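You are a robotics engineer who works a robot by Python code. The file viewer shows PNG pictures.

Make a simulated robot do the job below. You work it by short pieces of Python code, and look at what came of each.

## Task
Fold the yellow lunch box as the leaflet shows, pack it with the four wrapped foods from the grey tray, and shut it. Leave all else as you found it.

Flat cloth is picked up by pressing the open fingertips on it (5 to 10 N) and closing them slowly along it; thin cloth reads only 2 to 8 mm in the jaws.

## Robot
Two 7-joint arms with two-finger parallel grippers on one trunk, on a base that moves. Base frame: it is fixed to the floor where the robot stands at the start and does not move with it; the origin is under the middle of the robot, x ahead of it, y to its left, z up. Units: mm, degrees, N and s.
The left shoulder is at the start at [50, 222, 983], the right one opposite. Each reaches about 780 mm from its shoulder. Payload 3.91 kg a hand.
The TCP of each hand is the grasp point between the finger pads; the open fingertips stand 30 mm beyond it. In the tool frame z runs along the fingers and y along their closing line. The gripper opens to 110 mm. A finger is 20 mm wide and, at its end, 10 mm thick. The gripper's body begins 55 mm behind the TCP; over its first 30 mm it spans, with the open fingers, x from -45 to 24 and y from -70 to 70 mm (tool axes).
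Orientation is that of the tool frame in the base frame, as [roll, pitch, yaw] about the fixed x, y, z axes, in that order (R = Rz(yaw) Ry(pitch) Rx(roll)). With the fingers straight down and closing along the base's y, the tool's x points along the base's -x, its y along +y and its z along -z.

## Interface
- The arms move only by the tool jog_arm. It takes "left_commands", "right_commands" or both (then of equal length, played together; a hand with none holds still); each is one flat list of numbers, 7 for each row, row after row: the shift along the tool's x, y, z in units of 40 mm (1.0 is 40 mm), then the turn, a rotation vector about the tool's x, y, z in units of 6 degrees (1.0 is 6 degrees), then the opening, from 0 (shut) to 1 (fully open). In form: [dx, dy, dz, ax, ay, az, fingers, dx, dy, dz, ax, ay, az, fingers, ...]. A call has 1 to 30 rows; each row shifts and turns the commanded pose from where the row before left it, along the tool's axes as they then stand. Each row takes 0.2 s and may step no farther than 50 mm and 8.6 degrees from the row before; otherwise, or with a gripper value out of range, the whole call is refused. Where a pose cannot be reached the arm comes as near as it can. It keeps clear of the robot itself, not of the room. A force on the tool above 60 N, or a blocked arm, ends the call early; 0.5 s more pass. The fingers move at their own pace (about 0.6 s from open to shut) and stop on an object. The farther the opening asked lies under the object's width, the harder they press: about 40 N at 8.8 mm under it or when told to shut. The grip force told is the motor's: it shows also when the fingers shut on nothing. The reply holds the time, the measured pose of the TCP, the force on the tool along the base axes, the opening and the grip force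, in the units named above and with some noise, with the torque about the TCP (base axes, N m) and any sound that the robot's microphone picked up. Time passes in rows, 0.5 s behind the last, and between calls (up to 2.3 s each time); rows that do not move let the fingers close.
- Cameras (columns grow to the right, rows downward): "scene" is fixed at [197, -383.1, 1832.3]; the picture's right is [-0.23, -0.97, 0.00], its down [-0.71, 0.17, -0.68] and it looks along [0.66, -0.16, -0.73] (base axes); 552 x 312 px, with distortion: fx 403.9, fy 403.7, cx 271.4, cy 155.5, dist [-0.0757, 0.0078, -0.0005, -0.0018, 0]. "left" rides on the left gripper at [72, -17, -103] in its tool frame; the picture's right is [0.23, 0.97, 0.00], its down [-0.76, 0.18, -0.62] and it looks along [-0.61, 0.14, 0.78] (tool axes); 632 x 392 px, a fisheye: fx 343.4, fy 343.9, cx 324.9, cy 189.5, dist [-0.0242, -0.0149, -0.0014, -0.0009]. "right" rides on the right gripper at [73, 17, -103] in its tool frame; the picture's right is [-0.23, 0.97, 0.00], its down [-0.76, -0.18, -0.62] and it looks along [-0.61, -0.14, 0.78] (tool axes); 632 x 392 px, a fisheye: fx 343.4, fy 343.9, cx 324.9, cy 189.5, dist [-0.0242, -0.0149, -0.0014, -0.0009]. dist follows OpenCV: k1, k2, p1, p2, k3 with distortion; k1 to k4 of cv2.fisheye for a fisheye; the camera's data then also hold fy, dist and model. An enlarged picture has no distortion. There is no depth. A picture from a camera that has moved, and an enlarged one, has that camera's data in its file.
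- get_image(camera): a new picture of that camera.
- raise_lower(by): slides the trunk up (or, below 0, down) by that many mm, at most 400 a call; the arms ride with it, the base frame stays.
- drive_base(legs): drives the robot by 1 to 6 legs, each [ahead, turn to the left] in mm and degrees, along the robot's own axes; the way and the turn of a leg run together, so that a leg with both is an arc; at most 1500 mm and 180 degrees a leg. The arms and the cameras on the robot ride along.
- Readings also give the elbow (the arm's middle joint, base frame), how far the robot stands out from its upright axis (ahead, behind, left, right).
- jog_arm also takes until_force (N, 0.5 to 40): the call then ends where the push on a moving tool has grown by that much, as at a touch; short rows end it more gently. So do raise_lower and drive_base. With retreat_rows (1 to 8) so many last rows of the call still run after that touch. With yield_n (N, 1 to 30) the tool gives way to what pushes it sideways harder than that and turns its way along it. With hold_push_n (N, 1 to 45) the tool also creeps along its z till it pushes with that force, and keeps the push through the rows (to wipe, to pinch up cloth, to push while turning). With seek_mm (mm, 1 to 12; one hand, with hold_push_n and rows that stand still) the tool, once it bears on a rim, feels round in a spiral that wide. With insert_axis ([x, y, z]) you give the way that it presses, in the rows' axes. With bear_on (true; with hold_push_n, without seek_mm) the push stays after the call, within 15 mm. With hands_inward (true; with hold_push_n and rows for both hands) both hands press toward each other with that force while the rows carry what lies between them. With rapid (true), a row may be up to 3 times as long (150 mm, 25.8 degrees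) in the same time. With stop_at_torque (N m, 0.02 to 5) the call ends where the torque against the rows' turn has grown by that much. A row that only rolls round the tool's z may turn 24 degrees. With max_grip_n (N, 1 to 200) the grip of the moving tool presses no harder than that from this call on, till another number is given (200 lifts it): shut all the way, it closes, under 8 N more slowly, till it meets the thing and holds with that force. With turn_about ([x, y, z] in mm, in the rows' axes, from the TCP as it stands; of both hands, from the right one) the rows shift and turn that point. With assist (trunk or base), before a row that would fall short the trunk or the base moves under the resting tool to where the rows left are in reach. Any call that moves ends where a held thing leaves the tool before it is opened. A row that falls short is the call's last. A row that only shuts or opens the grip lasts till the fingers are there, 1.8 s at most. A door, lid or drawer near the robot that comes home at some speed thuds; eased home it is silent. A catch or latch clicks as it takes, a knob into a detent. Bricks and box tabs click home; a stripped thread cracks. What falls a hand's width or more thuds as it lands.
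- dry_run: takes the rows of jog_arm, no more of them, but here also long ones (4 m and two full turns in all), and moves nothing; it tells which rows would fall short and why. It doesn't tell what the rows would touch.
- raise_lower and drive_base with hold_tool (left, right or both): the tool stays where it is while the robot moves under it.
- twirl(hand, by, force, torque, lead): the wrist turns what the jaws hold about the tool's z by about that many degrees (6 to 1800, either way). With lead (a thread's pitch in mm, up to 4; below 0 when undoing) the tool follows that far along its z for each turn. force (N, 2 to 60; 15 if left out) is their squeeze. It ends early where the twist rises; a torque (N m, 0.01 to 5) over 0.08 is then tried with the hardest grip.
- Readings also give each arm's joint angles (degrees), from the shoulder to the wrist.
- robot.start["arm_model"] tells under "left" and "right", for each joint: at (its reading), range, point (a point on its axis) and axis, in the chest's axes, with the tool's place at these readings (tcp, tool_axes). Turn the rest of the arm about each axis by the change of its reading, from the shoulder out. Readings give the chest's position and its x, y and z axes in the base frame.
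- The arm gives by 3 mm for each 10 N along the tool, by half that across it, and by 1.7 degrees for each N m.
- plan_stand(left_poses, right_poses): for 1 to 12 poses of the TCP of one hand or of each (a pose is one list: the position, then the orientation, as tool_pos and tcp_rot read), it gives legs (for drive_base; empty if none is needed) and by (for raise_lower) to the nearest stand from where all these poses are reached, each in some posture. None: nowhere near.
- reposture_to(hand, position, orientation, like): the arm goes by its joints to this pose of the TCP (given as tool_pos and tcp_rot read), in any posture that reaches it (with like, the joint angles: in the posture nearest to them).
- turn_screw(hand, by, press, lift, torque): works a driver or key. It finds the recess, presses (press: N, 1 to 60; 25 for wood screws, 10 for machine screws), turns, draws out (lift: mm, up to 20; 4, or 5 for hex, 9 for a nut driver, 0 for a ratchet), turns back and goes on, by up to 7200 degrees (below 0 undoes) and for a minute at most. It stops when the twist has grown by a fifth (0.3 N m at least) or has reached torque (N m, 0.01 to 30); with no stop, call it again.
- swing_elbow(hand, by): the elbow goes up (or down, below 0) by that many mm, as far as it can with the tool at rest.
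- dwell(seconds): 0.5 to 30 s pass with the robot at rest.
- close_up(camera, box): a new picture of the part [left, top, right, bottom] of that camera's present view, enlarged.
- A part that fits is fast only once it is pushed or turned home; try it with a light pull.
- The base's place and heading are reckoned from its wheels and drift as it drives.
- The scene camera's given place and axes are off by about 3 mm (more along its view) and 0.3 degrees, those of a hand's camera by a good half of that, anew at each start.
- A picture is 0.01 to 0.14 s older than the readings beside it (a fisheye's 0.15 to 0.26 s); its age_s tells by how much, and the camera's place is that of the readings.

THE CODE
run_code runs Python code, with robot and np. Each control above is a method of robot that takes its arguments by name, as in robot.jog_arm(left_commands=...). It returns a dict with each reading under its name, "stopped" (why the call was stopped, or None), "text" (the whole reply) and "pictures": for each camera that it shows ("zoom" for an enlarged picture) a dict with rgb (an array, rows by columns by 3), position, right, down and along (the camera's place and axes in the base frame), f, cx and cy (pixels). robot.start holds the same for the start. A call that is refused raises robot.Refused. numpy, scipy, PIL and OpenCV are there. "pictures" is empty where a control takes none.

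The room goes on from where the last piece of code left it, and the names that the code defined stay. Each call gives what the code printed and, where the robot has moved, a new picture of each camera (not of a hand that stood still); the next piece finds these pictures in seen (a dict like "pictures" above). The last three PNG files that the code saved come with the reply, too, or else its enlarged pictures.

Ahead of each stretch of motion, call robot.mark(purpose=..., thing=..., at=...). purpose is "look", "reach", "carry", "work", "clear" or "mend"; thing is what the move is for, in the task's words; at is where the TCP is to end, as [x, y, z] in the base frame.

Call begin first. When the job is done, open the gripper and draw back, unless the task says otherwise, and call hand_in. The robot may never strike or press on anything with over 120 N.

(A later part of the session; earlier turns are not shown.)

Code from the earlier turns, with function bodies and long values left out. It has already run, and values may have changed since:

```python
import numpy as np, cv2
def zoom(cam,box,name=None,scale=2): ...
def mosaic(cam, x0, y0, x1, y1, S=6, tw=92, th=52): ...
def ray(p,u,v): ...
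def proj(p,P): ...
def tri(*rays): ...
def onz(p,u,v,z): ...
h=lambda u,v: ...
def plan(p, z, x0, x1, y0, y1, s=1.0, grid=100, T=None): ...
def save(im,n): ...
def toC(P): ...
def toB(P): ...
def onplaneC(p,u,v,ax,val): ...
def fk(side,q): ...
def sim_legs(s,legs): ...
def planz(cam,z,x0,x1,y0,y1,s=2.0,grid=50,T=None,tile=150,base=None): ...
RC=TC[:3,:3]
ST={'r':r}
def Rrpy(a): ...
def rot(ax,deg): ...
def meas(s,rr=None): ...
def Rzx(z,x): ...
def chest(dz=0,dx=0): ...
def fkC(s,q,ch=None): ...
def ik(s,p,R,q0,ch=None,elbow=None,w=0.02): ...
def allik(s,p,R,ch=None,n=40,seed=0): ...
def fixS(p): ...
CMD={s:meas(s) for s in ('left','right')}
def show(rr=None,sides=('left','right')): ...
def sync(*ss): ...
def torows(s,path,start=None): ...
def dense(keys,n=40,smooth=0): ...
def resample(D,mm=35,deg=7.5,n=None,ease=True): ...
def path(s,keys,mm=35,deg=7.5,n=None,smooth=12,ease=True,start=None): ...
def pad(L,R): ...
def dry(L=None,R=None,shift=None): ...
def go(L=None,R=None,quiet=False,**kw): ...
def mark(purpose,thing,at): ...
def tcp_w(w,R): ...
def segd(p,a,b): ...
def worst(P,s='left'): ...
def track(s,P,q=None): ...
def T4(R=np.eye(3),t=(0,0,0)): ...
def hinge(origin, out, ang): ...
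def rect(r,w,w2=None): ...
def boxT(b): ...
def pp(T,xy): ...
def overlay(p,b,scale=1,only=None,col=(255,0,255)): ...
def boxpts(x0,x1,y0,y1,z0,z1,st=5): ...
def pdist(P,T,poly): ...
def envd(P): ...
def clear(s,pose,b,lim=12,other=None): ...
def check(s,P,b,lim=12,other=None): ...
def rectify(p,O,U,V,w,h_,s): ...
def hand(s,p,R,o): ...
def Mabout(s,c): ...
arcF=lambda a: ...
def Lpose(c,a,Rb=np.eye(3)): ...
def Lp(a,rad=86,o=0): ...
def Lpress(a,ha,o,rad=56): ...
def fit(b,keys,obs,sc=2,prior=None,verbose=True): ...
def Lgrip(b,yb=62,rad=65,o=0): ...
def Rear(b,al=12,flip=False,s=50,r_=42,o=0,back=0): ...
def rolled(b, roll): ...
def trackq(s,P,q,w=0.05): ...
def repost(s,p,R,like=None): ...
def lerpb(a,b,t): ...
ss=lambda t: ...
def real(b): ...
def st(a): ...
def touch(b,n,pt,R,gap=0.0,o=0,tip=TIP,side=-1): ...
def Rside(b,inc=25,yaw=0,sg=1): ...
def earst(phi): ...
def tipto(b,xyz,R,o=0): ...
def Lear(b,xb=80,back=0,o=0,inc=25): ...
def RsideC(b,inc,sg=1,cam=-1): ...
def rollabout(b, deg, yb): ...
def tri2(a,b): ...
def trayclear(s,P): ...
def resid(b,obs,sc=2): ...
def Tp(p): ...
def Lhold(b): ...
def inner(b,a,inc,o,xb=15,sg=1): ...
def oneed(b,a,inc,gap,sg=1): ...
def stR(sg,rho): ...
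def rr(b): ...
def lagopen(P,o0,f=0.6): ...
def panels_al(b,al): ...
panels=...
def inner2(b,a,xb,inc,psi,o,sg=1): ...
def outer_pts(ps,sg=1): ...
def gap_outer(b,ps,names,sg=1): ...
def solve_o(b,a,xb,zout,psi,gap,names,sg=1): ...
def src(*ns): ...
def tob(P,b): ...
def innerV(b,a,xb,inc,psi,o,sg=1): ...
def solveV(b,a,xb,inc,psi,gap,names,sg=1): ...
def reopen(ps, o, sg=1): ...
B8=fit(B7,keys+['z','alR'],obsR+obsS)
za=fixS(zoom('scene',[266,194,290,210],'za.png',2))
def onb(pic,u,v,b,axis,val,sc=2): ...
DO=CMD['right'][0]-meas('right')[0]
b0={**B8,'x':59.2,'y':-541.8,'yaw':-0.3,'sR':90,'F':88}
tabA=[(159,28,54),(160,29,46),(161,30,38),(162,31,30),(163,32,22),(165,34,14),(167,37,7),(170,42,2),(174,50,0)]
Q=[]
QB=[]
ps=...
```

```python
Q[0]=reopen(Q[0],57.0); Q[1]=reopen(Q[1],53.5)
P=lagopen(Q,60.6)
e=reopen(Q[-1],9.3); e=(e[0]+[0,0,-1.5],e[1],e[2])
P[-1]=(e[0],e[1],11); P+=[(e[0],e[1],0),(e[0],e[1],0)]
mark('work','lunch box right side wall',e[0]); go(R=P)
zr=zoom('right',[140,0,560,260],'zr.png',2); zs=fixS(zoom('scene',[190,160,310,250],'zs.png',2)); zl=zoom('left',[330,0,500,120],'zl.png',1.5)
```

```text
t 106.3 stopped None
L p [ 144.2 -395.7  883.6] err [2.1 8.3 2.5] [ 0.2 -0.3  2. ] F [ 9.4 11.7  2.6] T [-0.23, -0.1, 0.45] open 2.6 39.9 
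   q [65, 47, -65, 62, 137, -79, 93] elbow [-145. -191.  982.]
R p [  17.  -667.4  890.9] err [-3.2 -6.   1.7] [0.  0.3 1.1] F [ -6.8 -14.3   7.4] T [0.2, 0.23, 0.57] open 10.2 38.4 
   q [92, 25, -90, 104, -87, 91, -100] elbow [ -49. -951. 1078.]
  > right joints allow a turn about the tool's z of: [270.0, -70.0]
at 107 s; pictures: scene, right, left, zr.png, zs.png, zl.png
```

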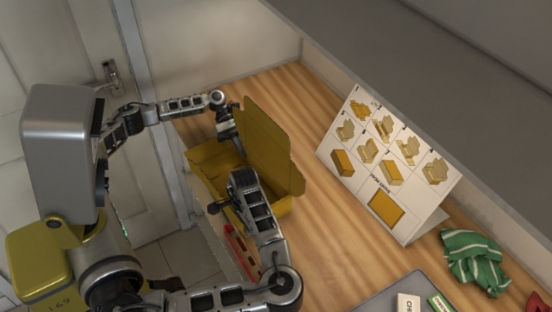

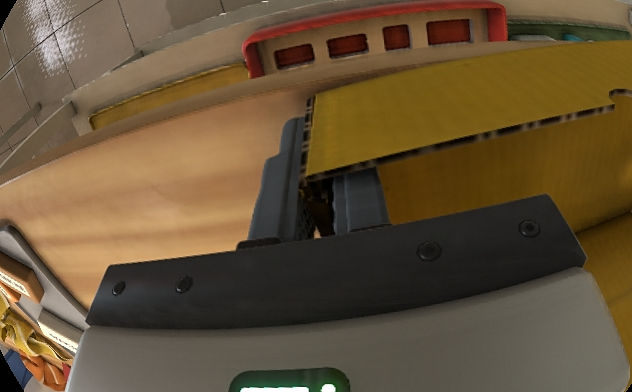

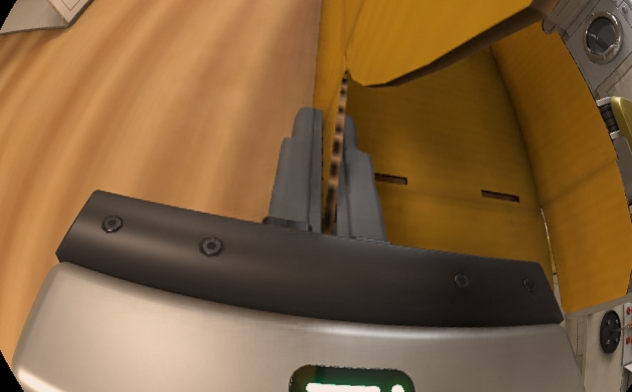

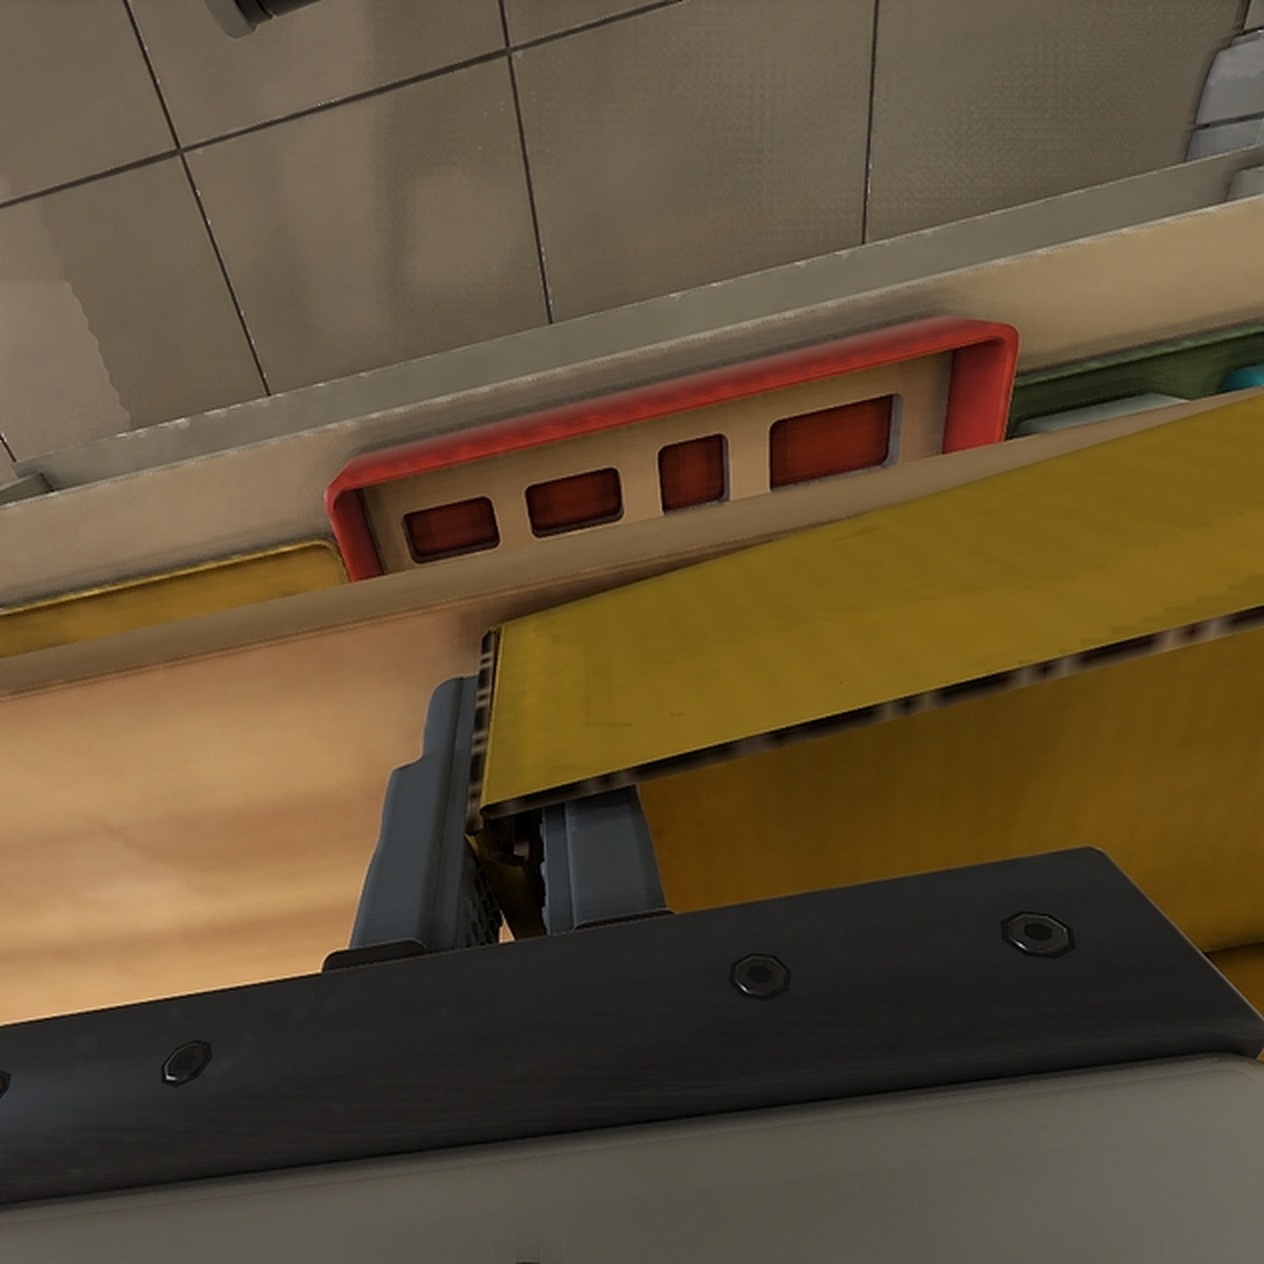

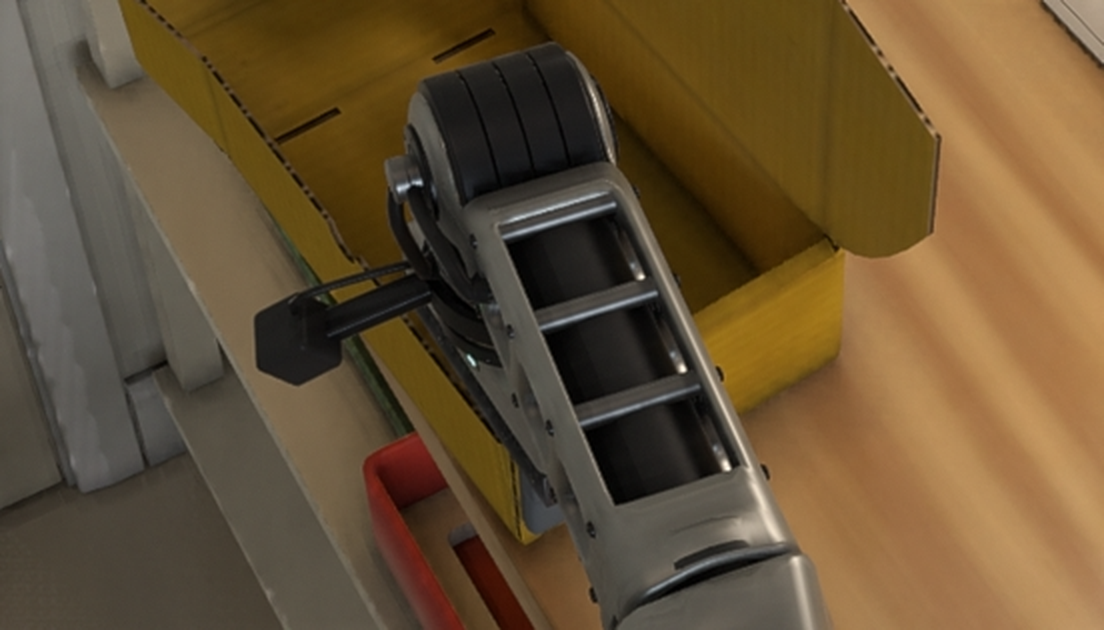

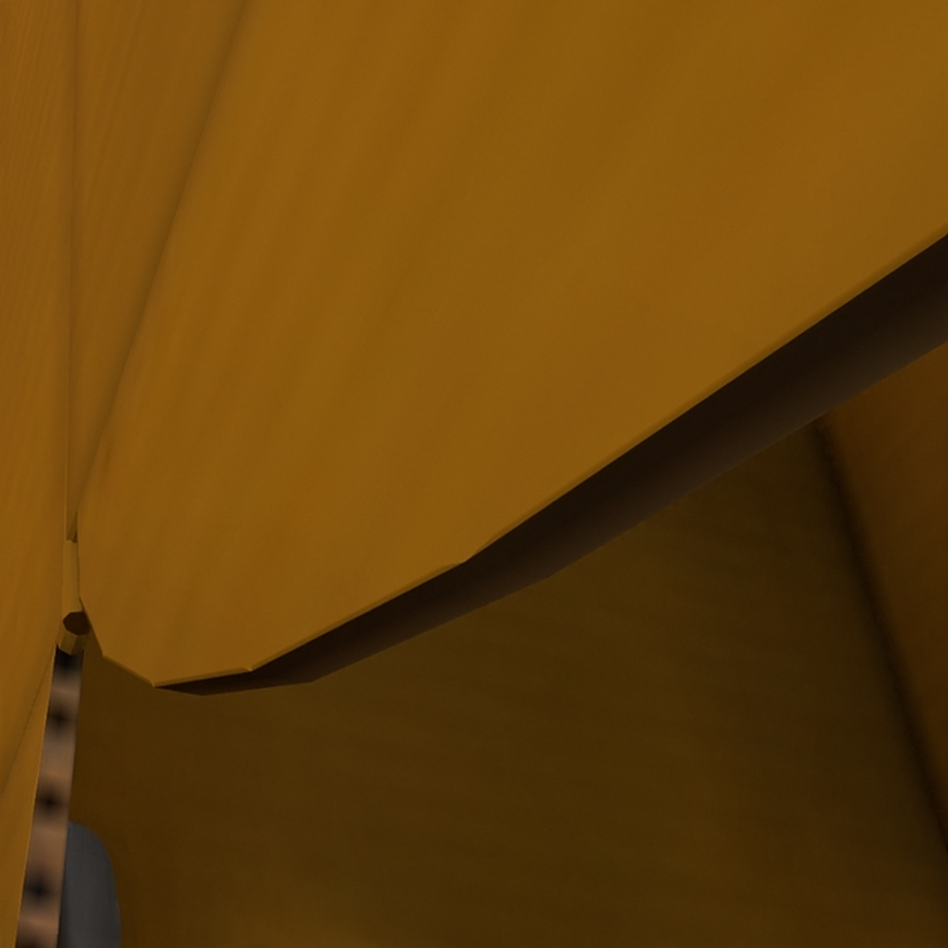

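```python
print(ST['r']['text'])
zl=zoom('left',[300,40,632,330],'zl.png',2)
obsR=[(zr,(487,812),'F',(73.3,121.5)),(zr,(1260,613),'F',((73.3,121.5),(73.3,-121.5))),(zr,(1255,393),'F',((0,121.5),(0,-121.5)),-1.4),(zr,(482,634),'sR',(0,-81),-1.4),(zr,(467,832),'sR',(73.5,-81),-1.4)]
obsS=[(zs,(528,545),'sR',(0,-81),-1.4),(zs,(838,357),'sR',(0,81),-1.4),(zs,(844,251),'sR',(73.5,81),-1.4),(zs,(207,62),'F',(73.3,-121.5)),(zs,(277,142),'base',(-58,117),1.4),(zs,(340,109),'base',(-27,117),1.4),(zs,(435,59),'base',(27,117),1.4),(zs,(494,31),'base',(58,117),1.4)]
B9=fit({**B8,'rR':178,'alR':55,'yaw':5},['x','y','z','yaw','roll','pitch','sR','F'],obsR+obsS); resid(B9,obsR+obsS)
p,R=meas('right'); o=10.2
print('pads',tob(np.array([[x,y*o/2,30] for y in (1,-1) for x in (-10,10)])@R.T+p,B9))
save(overlay(zs,B9,2),'o2.png')
```

```text
time: 106.3
left_tool_pos: [1102.1, -506.9, 883.6]
left_tcp_rot: [179.5, -64.8, -162.3]
left_force: [13.8, -5.9, 2.6]
left_mean force: [13.92, -4.24, 2.93]
left_torque: [-0.16, 0.19, 0.45]
left_opening: 2.6
left_gripper_force: 39.9
left_joint angles: [65.0, 47.1, -65.0, 62.0, 137.2, -78.6, 92.9]
left_elbow: [1221.3, -173.5, 981.8]
right_tool_pos: [806.2, -457.7, 890.9]
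right_tcp_rot: [180.0, -0.6, 106.4]
right_force: [-15.6, 2.7, 7.4]
right_mean force: [-15.12, 2.45, 9.27]
right_torque: [0.28, -0.13, 0.57]
right_opening: 10.2
right_gripper_force: 38.4
right_joint angles: [92.3, 25.1, -90.0, 104.0, -87.0, 90.6, -100.3]
right_elbow: [515.7, -470.3, 1077.9]
right joints allow a turn about the tool's z of: [270.0, -70.0]
trunk travel left (down, up): [-310.0, 172.0]
robot x, y, heading: [737.9, -60.8, -72.8]
stands out: [590.0, 293.0, 496.0, 383.0]
chest position: [736.7, -61.3, 1067.9]
chest axes: [[0.2961, -0.9552, 0.0006], [0.9552, 0.2961, 0.0002], [-0.0004, 0.0006, 1.0]]
{'x': 76.9, 'y': -540.9, 'z': 838.8, 'yaw': 5.2, 'roll': 0.2, 'pitch': -0.5, 'sR': 91.1, 'F': 87.6} rms 0.79 max 2.0
(487, 812) F (73.3, 121.5) [ 0.2  0.7 -0. ]
(482, 634) sR (0, -81) [ 0.9 -1.1  0.5]
(467, 832) sR (73.5, -81) [ 0.3 -0.3  0.3]
(528, 545) sR (0, -81) [1.3 0.5 0.6]
(838, 357) sR (0, 81) [-2.1  0.5 -0.5]
(844, 251) sR (73.5, 81) [-1.   0.2 -0.3]
(207, 62) F (73.3, -121.5) [ 0.5 -1.6 -1.3]
(277, 142) base (-58, 117) [-0.6  0.4  0.2]
(340, 109) base (-27, 117) [1.6 0.3 0.7]
(435, 59) base (27, 117) [-0.6  0.7  0.4]
(494, 31) base (58, 117) [ 0.6 -0.3 -0. ]
pads [[ -60.8 -116.2   22.9]
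 [ -80.8 -114.7   23.2]
 [ -61.6 -126.4   22.9]
 [ -81.6 -124.9   23.3]]
at 107 s; pictures: zl.png, o2.png
```

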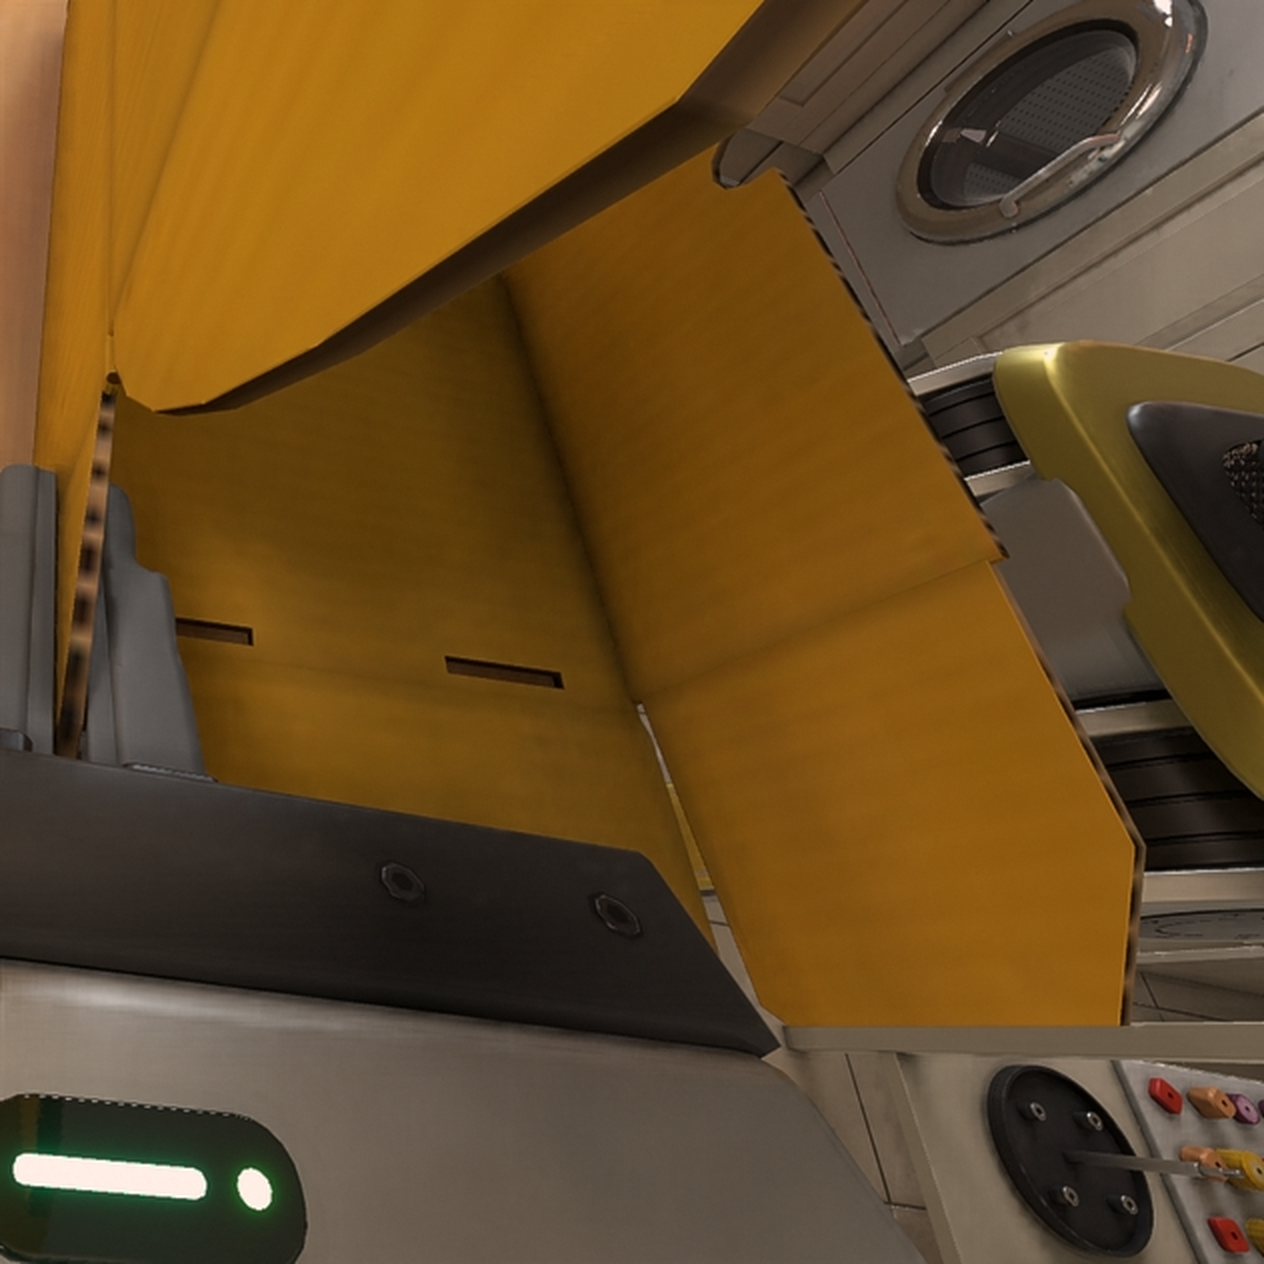

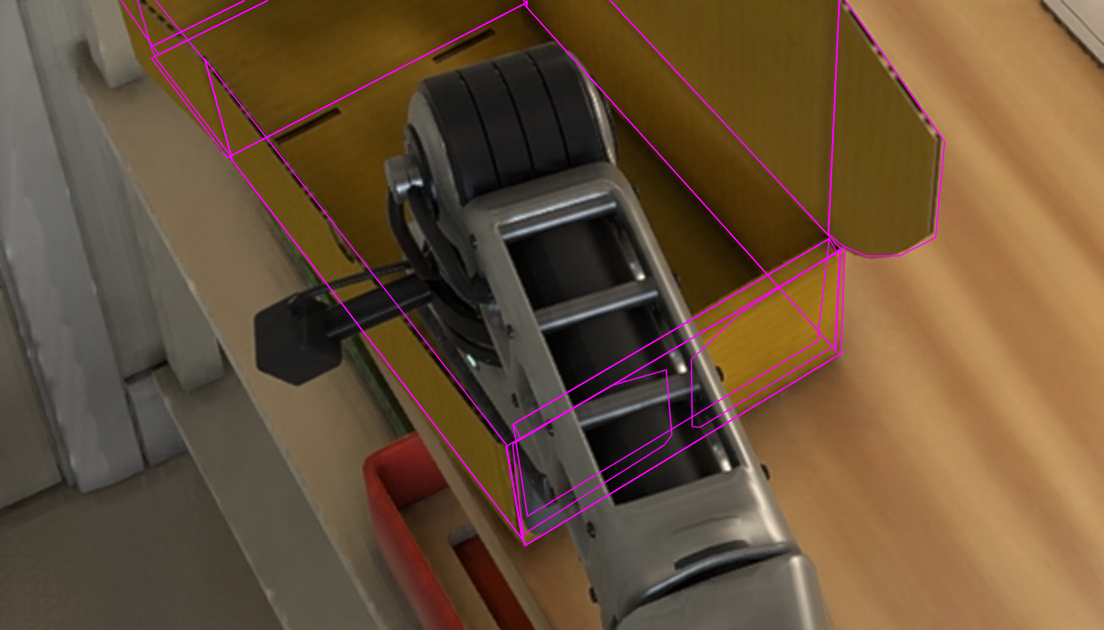

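```python
za=fixS(zoom('scene',[270,189,294,205],'za.png',2)); z2=zoom('right',[285,160,350,235],'z2.png',1.5)
im=z2['rgb'].astype(float); save(cv2.resize(np.uint8(np.clip((im/255)**0.5*300,0,255)),None,fx=1.5,fy=1.5,interpolation=cv2.INTER_CUBIC),'z3.png')
```

```text
at 107 s; pictures: za.png, z2.png, z3.png
```

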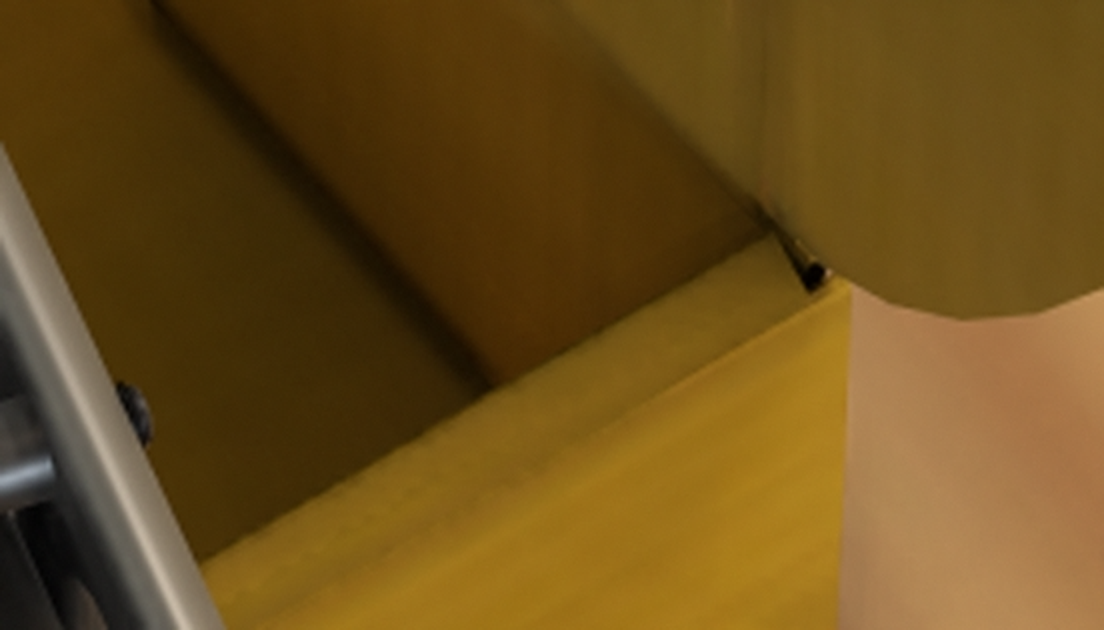

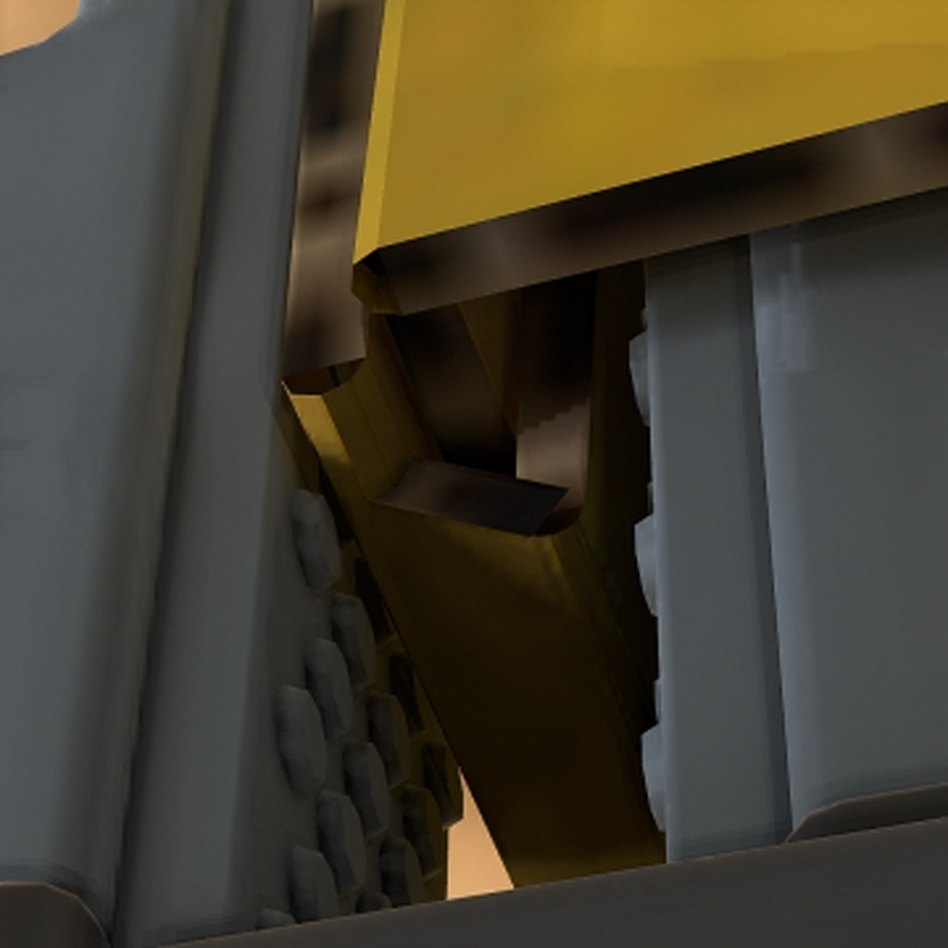

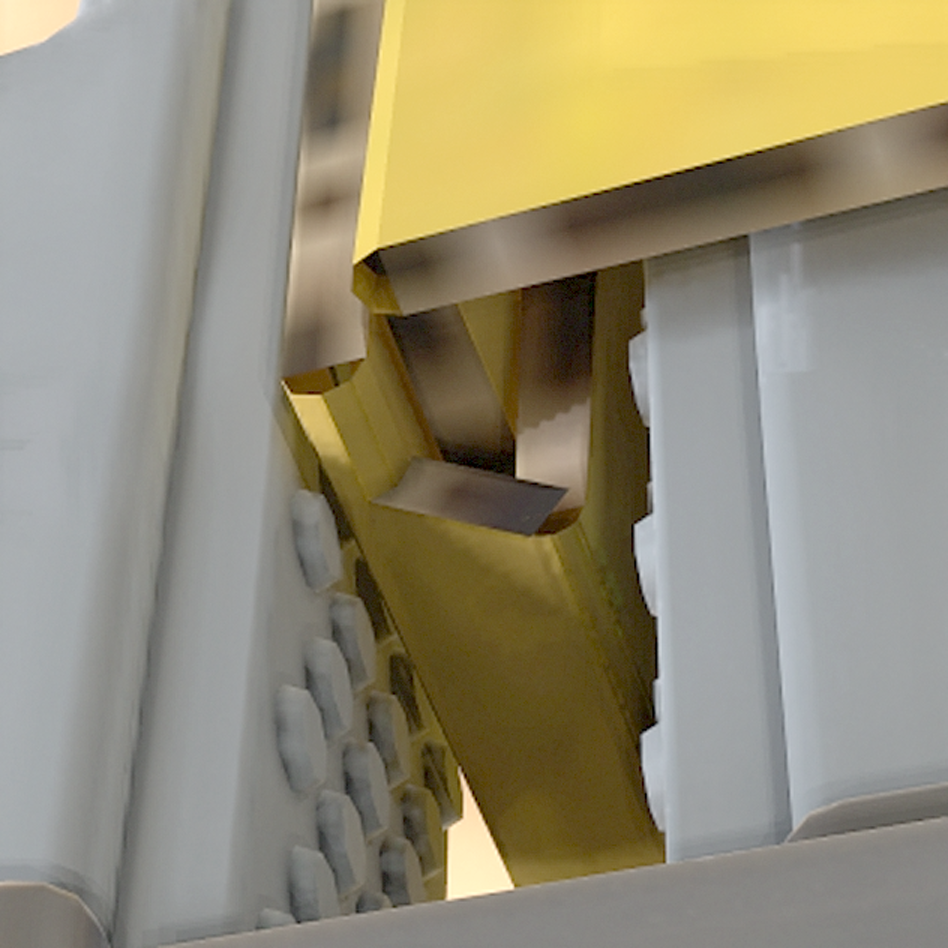

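```python
for uv in [(372,501),(413,457),(570,489),(535,535),(520,290),(598,268),(516,475),(586,500)]: print(uv,onb(z2,*uv,B9,0,-77,1.5))
for uv in [(283,381),(365,357)]: print(uv,onb(z2,*uv,B9,0,-81,1.5))
for uv in [(810,293),(775,232)]: print(uv,onb(za,*uv,B9,0,75.5))
```

```text
(372, 501) [ -77.  -122.9   75.4]
(413, 457) [ -77.  -121.7   73.7]
(570, 489) [ -77.  -116.8   77. ]
(535, 535) [ -77.  -117.8   78.7]
(520, 290) [ -77.  -118.5   66.5]
(598, 268) [ -77.  -116.    66.3]
(516, 475) [ -77.  -118.4   75.8]
(586, 500) [ -77.  -116.3   77.7]
(283, 381) [ -81.  -124.4   74. ]
(365, 357) [ -81.  -121.9   73.8]
(810, 293) [  75.5 -123.9   76.1]
(775, 232) [  75.5 -118.2   79.6]
at 107 s; pictures: none, as the robot has not moved
```

```python
from scipy.spatial import cKDTree
pR,RR=CMD['right']
# box once the left hand lets go: lined up with the right pads
def box_from_R(b,p,R,loc=np.array([-71.2,-120.6,53.])):
    yaw=np.degrees(np.arctan2(-R[1,0],-R[0,0])); c=p-rot('z',yaw)@loc; return {**b,'x':c[0],'y':c[1],'yaw':yaw,'z':838.8,'roll':0,'pitch':0}
BP=box_from_R({**B9,'rR':180,'alR':57,'sR':90.5,'F':88,'B':88},pR-[0.6,1,0],RR); print({k:round(BP[k],1) for k in ('x','y','yaw')})
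def mind(s,pose,b,other,skip=('iR','tR','sR','eBR','eFR')):
    H=hand(s,*pose); O=np.vstack(list(hand('right' if s=='left' else 'left',*other).values())); t=cKDTree(O)
    dh=min(t.query(P)[0].min() for P in H.values()); PN=panels(b)
    db=min((pdist(P,*PN[n]).min(),k,n) for k,P in H.items() for n in PN if not (k in('f+','f-') and n in skip))
    return round(dh),round(db[0]),db[1],db[2]
def Lpr(b,xb,inc,yaw,pit=0,dz=0):
    R=boxT(b)[:3,:3]@rot('z',yaw)@rot('y',pit)@RsideC(b,inc,-1); return tipto(b,(xb,-117.5,79.2+dz),R)
for inc in (60,70,80,90):
  for yaw in (0,-15,-30):
    for xb in (15,25):
        ps=Lpr(BP,xb,inc,yaw); print(inc,yaw,xb,mind('left',ps,BP,(pR,RR,9)),end=' | ')
    print()
```

```text
{'x': np.float64(91.5), 'y': np.float64(-542.1), 'yaw': np.float64(-0.3)}
60 0 15 (3, 24, 'body', 'lid') | 60 0 25 (3, 14, 'body', 'lid') | 
60 -15 15 (4, 0, 'body', 'lid') | 60 -15 25 (6, 0, 'wrist', 'lid') | 
60 -30 15 (15, 0, 'wrist', 'lid') | 60 -30 25 (23, 0, 'body', 'lid') | 
70 0 15 (2, 25, 'body', 'lid') | 70 0 25 (2, 15, 'body', 'lid') | 
70 -15 15 (2, 0, 'body', 'lid') | 70 -15 25 (2, 0, 'body', 'lid') | 
70 -30 15 (2, 0, 'body', 'lid') | 70 -30 25 (4, 0, 'body', 'lid') | 
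80 0 15 (5, 25, 'body', 'lid') | 80 0 25 (3, 15, 'body', 'lid') | 
80 -15 15 (1, 4, 'body', 'lid') | 80 -15 25 (2, 0, 'body', 'lid') | 
80 -30 15 (0, 0, 'body', 'lid') | 80 -30 25 (0, 0, 'wrist', 'lid') | 
90 0 15 (3, 26, 'body', 'dR') | 90 0 25 (3, 16, 'body', 'dR') | 
90 -15 15 (2, 9, 'body', 'lid') | 90 -15 25 (2, 0, 'body', 'lid') | 
90 -30 15 (1, 0, 'body', 'lid') | 90 -30 25 (1, 0, 'body', 'lid') |
at 107 s; pictures: none, as the robot has not moved
```

```python
def Lpr2(b,xb,inc,yaw,roll,o=0,dz=0):
    R=boxT(b)[:3,:3]@rot('z',yaw)@RsideC(b,inc,-1)@rot('z',roll)
    p=tipto(b,(xb,-117.5,79.2+dz),R)[0]
    if o: 
        sg=1 if R[2,1]<0 else -1; p=p-R[:,1]*sg*(o/2+4)
    return (p,R,o)
res=[]
for inc in (25,35,45,55,70,85):
  for yaw in (-10,0,10,20):
    for roll in (-90,-60,-30,0):
      for o in (0,100):
        if o and (roll<-30 or inc<55): continue
        best=None
        for xb in (0,15,30,45):
            ps=Lpr2(BP,xb,inc,yaw,roll,o); m=mind('left',ps,BP,(pR,RR,9)); sc=min(m[0],m[1]+5)
            if best is None or sc>best[0]: best=(sc,inc,yaw,roll,o,xb,m)
        res.append(best)
res.sort(key=lambda r:-r[0])
for r in res[:25]: print(r)
```

```text
(16, 25, 0, 0, 0, 15, (16, 22, 'body', 'B'))
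(16, 35, 0, 0, 0, 15, (16, 22, 'body', 'B'))
(16, 45, 0, 0, 0, 15, (16, 23, 'body', 'lid'))
(11, 25, 10, 0, 0, 30, (11, 20, 'body', 'lid'))
(9, 35, -10, 0, 0, 0, (9, 6, 'wrist', 'lid'))
(7, 25, -10, 0, 0, 0, (11, 2, 'wrist', 'dL'))
(7, 45, -10, 0, 0, 0, (7, 12, 'wrist', 'tuck'))
(7, 55, -10, 0, 0, 15, (11, 2, 'body', 'lid'))
(6, 25, 0, -30, 0, 0, (6, 11, 'body', 'lid'))
(6, 35, 10, 0, 0, 45, (6, 2, 'body', 'lid'))
(6, 85, 20, 0, 100, 15, (7, 1, 'body', 'dR'))
(5, 25, -10, -90, 0, 0, (6, 0, 'body', 'lid'))
(5, 25, -10, -60, 0, 0, (12, 0, 'body', 'lid'))
(5, 25, -10, -30, 0, 0, (17, 0, 'body', 'lid'))
(5, 25, 0, -60, 0, 15, (8, 0, 'body', 'lid'))
(5, 25, 10, -30, 0, 30, (10, 0, 'body', 'lid'))
(5, 35, -10, -90, 0, 45, (11, 0, 'wrist', 'tuck'))
(5, 35, -10, -60, 0, 15, (10, 0, 'body', 'lid'))
(5, 35, -10, -30, 0, 0, (12, 0, 'body', 'lid'))
(5, 35, 0, -60, 0, 30, (5, 0, 'body', 'lid'))
(5, 35, 0, -30, 0, 15, (10, 0, 'body', 'lid'))
(5, 35, 10, -30, 0, 30, (6, 0, 'body', 'lid'))
(5, 45, -10, -90, 0, 45, (9, 0, 'body', 'lid'))
(5, 45, -10, -60, 0, 30, (10, 0, 'body', 'lid'))
(5, 45, -10, -30, 0, 0, (5, 1, 'body', 'lid'))
at 107 s; pictures: none, as the robot has not moved
```

```python
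LOC=tob(meas('right')[0],B9)[0]; print(LOC)
Bs0={**B9,'rR':180,'alR':57,'sR':90.5,'F':88,'B':88,'roll':0,'pitch':0}
def Rhold(b,o=0): T=boxT(b); return (T[:3,:3]@LOC+T[:3,3],T[:3,:3]@RsideC(b,90),o)
BT={**Bs0,'x':84,'y':-668,'yaw':0}
def Lflat(b,xb,dz,inc=3,ytip=-130):
    R=boxT(b)[:3,:3]@RsideC(b,inc,-1); return tipto(b,(xb,ytip,79.2+10+dz),R)
pL,RL=meas('left')
N=20; PB=[];PR=[]
for i in range(1,N+1):
    t=float(np.clip((i-2)/6,0,1)); t=float(ss(t)*0.5+t*0.5); ty=float(ss(np.clip((i-4.5)/4,0,1)))
    pr0=Rhold(Bs0)[0]; pr1=Rhold(BT)[0]; pr=pr0+(pr1-pr0)*np.array([t,t,t]); yaw=Bs0['yaw']*(1-ty)
    c=pr-rot('z',yaw)@LOC; b={**Bs0,'x':c[0],'y':c[1],'yaw':yaw}; PB.append(b); PR.append(Rhold(b))
Rm=RsideC(BT,14,-1)@rot('z',-45)
keysL=[(pL+[-12,8,22],RL@rot('z',12),36),(np.array([100,-420,940.]),Rm,10),(np.array([100,-540,945.]),RsideC(BT,5,-1),0),Lflat(BT,21,12)]
PL=[(pL,RL,44),(pL,RL,44),(pL+[0,4,2],RL,44),(pL+[0,8,5],RL,44)]
PL+=path('left',keysL,mm=45,deg=8,n=N-4,start=PL[-1])
r_=np.array(torows('left',PL)).reshape(-1,7); print(np.round(np.linalg.norm(r_[:,3:6],axis=1)*6,1),np.round(np.linalg.norm(r_[:,:3],axis=1)*40))
check('left',PL,PB,14,other=PR); track('left',PL); print(worst(PL))
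```

```text
[ -70.6 -120.5   53.1]
[2.  0.  0.  0.  4.7 8.5 8.5 8.5 8.5 8.5 8.5 8.5 8.5 8.5 8.2 3.4 0.5 0.4
 0.4 0.2] [ 9.  0.  4.  5.  8. 14. 14. 14. 14. 15. 18. 22. 22. 23. 39. 48. 48. 48.
 48. 26.]
0 [ 144. -396.  884.] body/eBL:1 cam/dL:6
1 [ 144. -396.  884.] body/eBL:1 cam/dL:6
5 [ 131. -390.  906.] f-/eBL:10
17 [ 103. -694.  943.] hands:35
18 [ 104. -742.  942.] hands:36
19 [ 105. -768.  942.] hands:23
0 [65, 47, -65, 62, 137, -78, 93] 0.0 [-147. -193.  984.]
3 [65, 48, -65, 61, 137, -80, 93] 0.0 [-147. -191.  987.]
6 [62, 52, -59, 71, 139, -77, 76] 0.0 [-167. -175.  984.]
9 [55, 52, -52, 79, 142, -74, 54] 0.0 [-179. -173.  968.]
12 [50, 46, -48, 85, 139, -66, 33] 0.0 [-170. -194.  941.]
15 [50, 32, -49, 86, 131, -56, 18] 0.0 [-137. -252.  911.]
18 [55, 13, -57, 77, 123, -44, 21] 0.0 [ -95. -348.  907.]
19 [56, 9, -58, 74, 122, -42, 20] 0.0 [ -90. -369.  909.]
(-160, 123)
at 107 s; pictures: none, as the robot has not moved
```

```python
t=dry(L=PL,R=PR)
if 'every row' in t:
    mark('reach','lunch box right side wall',PL[-1][0]); go(L=PL,R=PR)
    zl=zoom('left',[150,0,632,330],'zl.png',2); zs=fixS(zoom('scene',[190,160,350,280],'zs.png',2))
```

```text
dry: every row is in reach
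t 111.2 stopped None
L p [ 104.7 -766.8  940.6] err [-0.3  1.2 -1. ] [ 0.3 -0.3  0.4] F [ 1.4  0.2 -1. ] T [0.02, 0.04, 0.0] open 0.3 30.9 
   q [55, 9, -58, 75, 121, -42, 21] elbow [ -90. -367.  907.]
R p [  11.6 -789.2  891.3] err [-1.8 -0.8 -0.6] [-0.1  0.2  0.1] F [ 0.3 -1.9  0.2] T [-0.01, 0.11, 0.04] open 8.4 31.2 
   q [92, 48, -90, 116, -88, 91, -111] elbow [ -107. -1049.  1077.]
  > left joints allow a turn about the tool's z of: [200.0, -170.0]
  > right joints allow a turn about the tool's z of: [280.0, -60.0]
  > the left forearm leant on something, up to 4 N
at 111 s; pictures: scene, right, left, zl.png, zs.png
```

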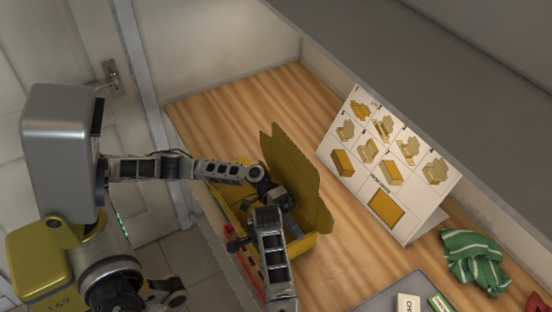

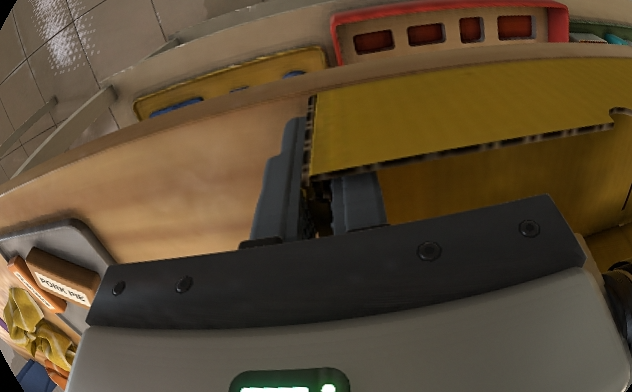

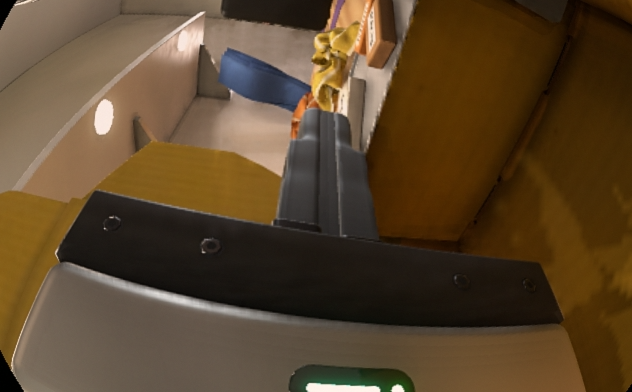

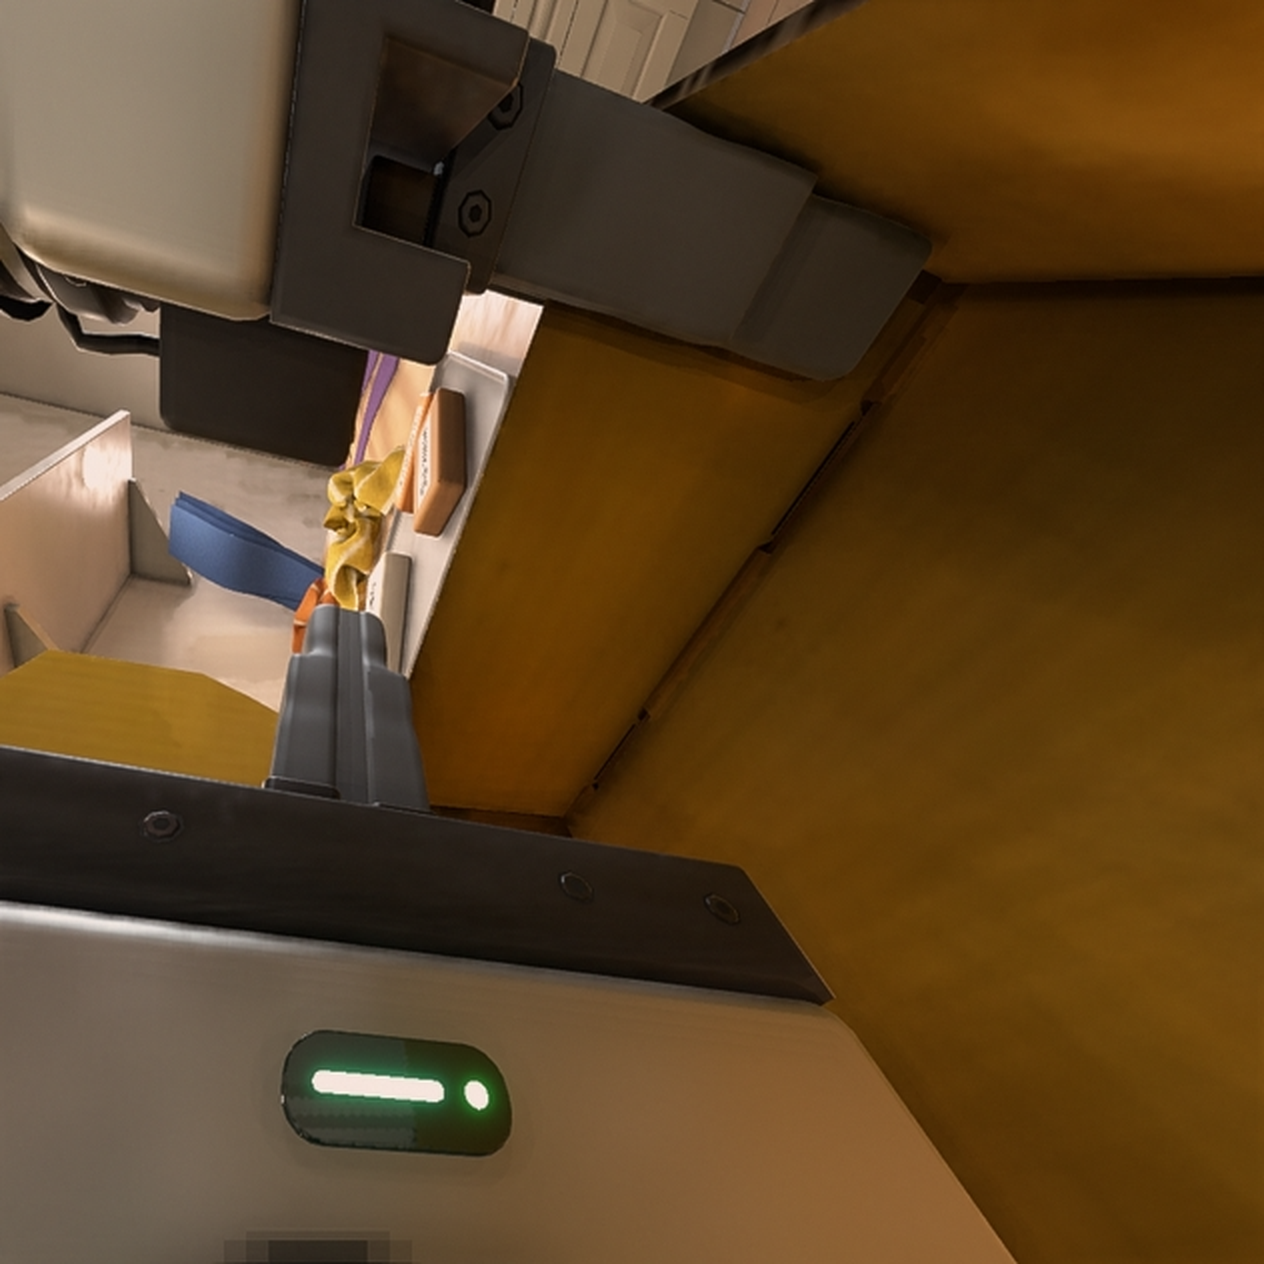

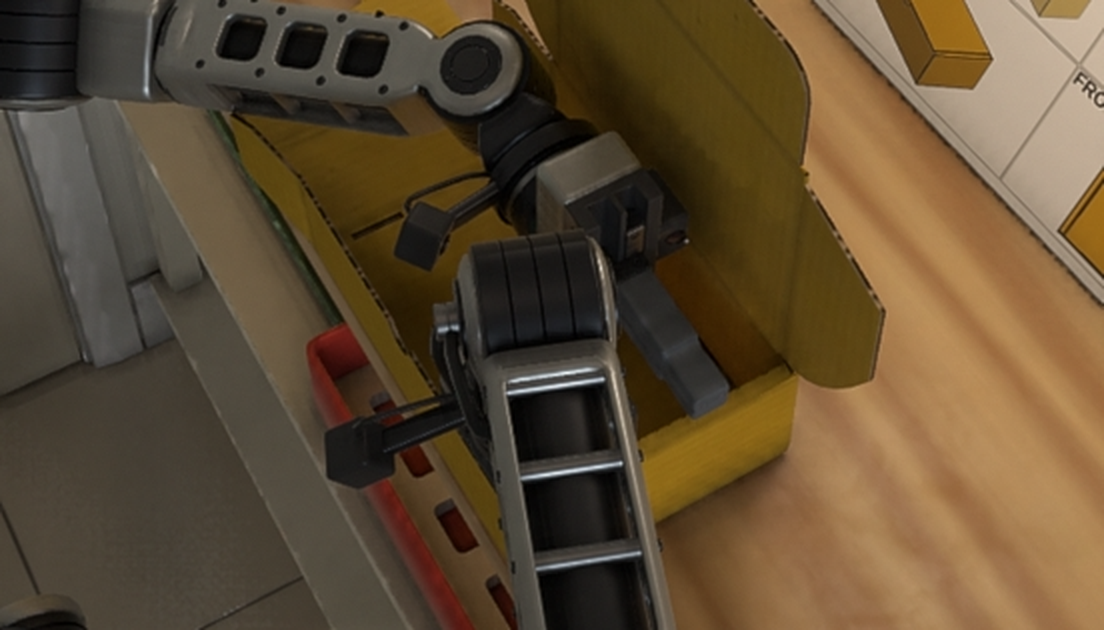

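```python
zs=fixS(zoom('scene',[170,135,280,215],'zs.png',2)); z2=zoom('left',[480,60,580,160],'z2.png',1.5)
im=z2['rgb'].astype(float); save(cv2.resize(np.uint8(np.clip((im/255)**0.6*400,0,255)),None,fx=1.5,fy=1.5,interpolation=cv2.INTER_CUBIC),'z2.png')
save(overlay(zs,BT,2),'o.png')
```

```text
at 111 s; pictures: zs.png, z2.png, o.png
```

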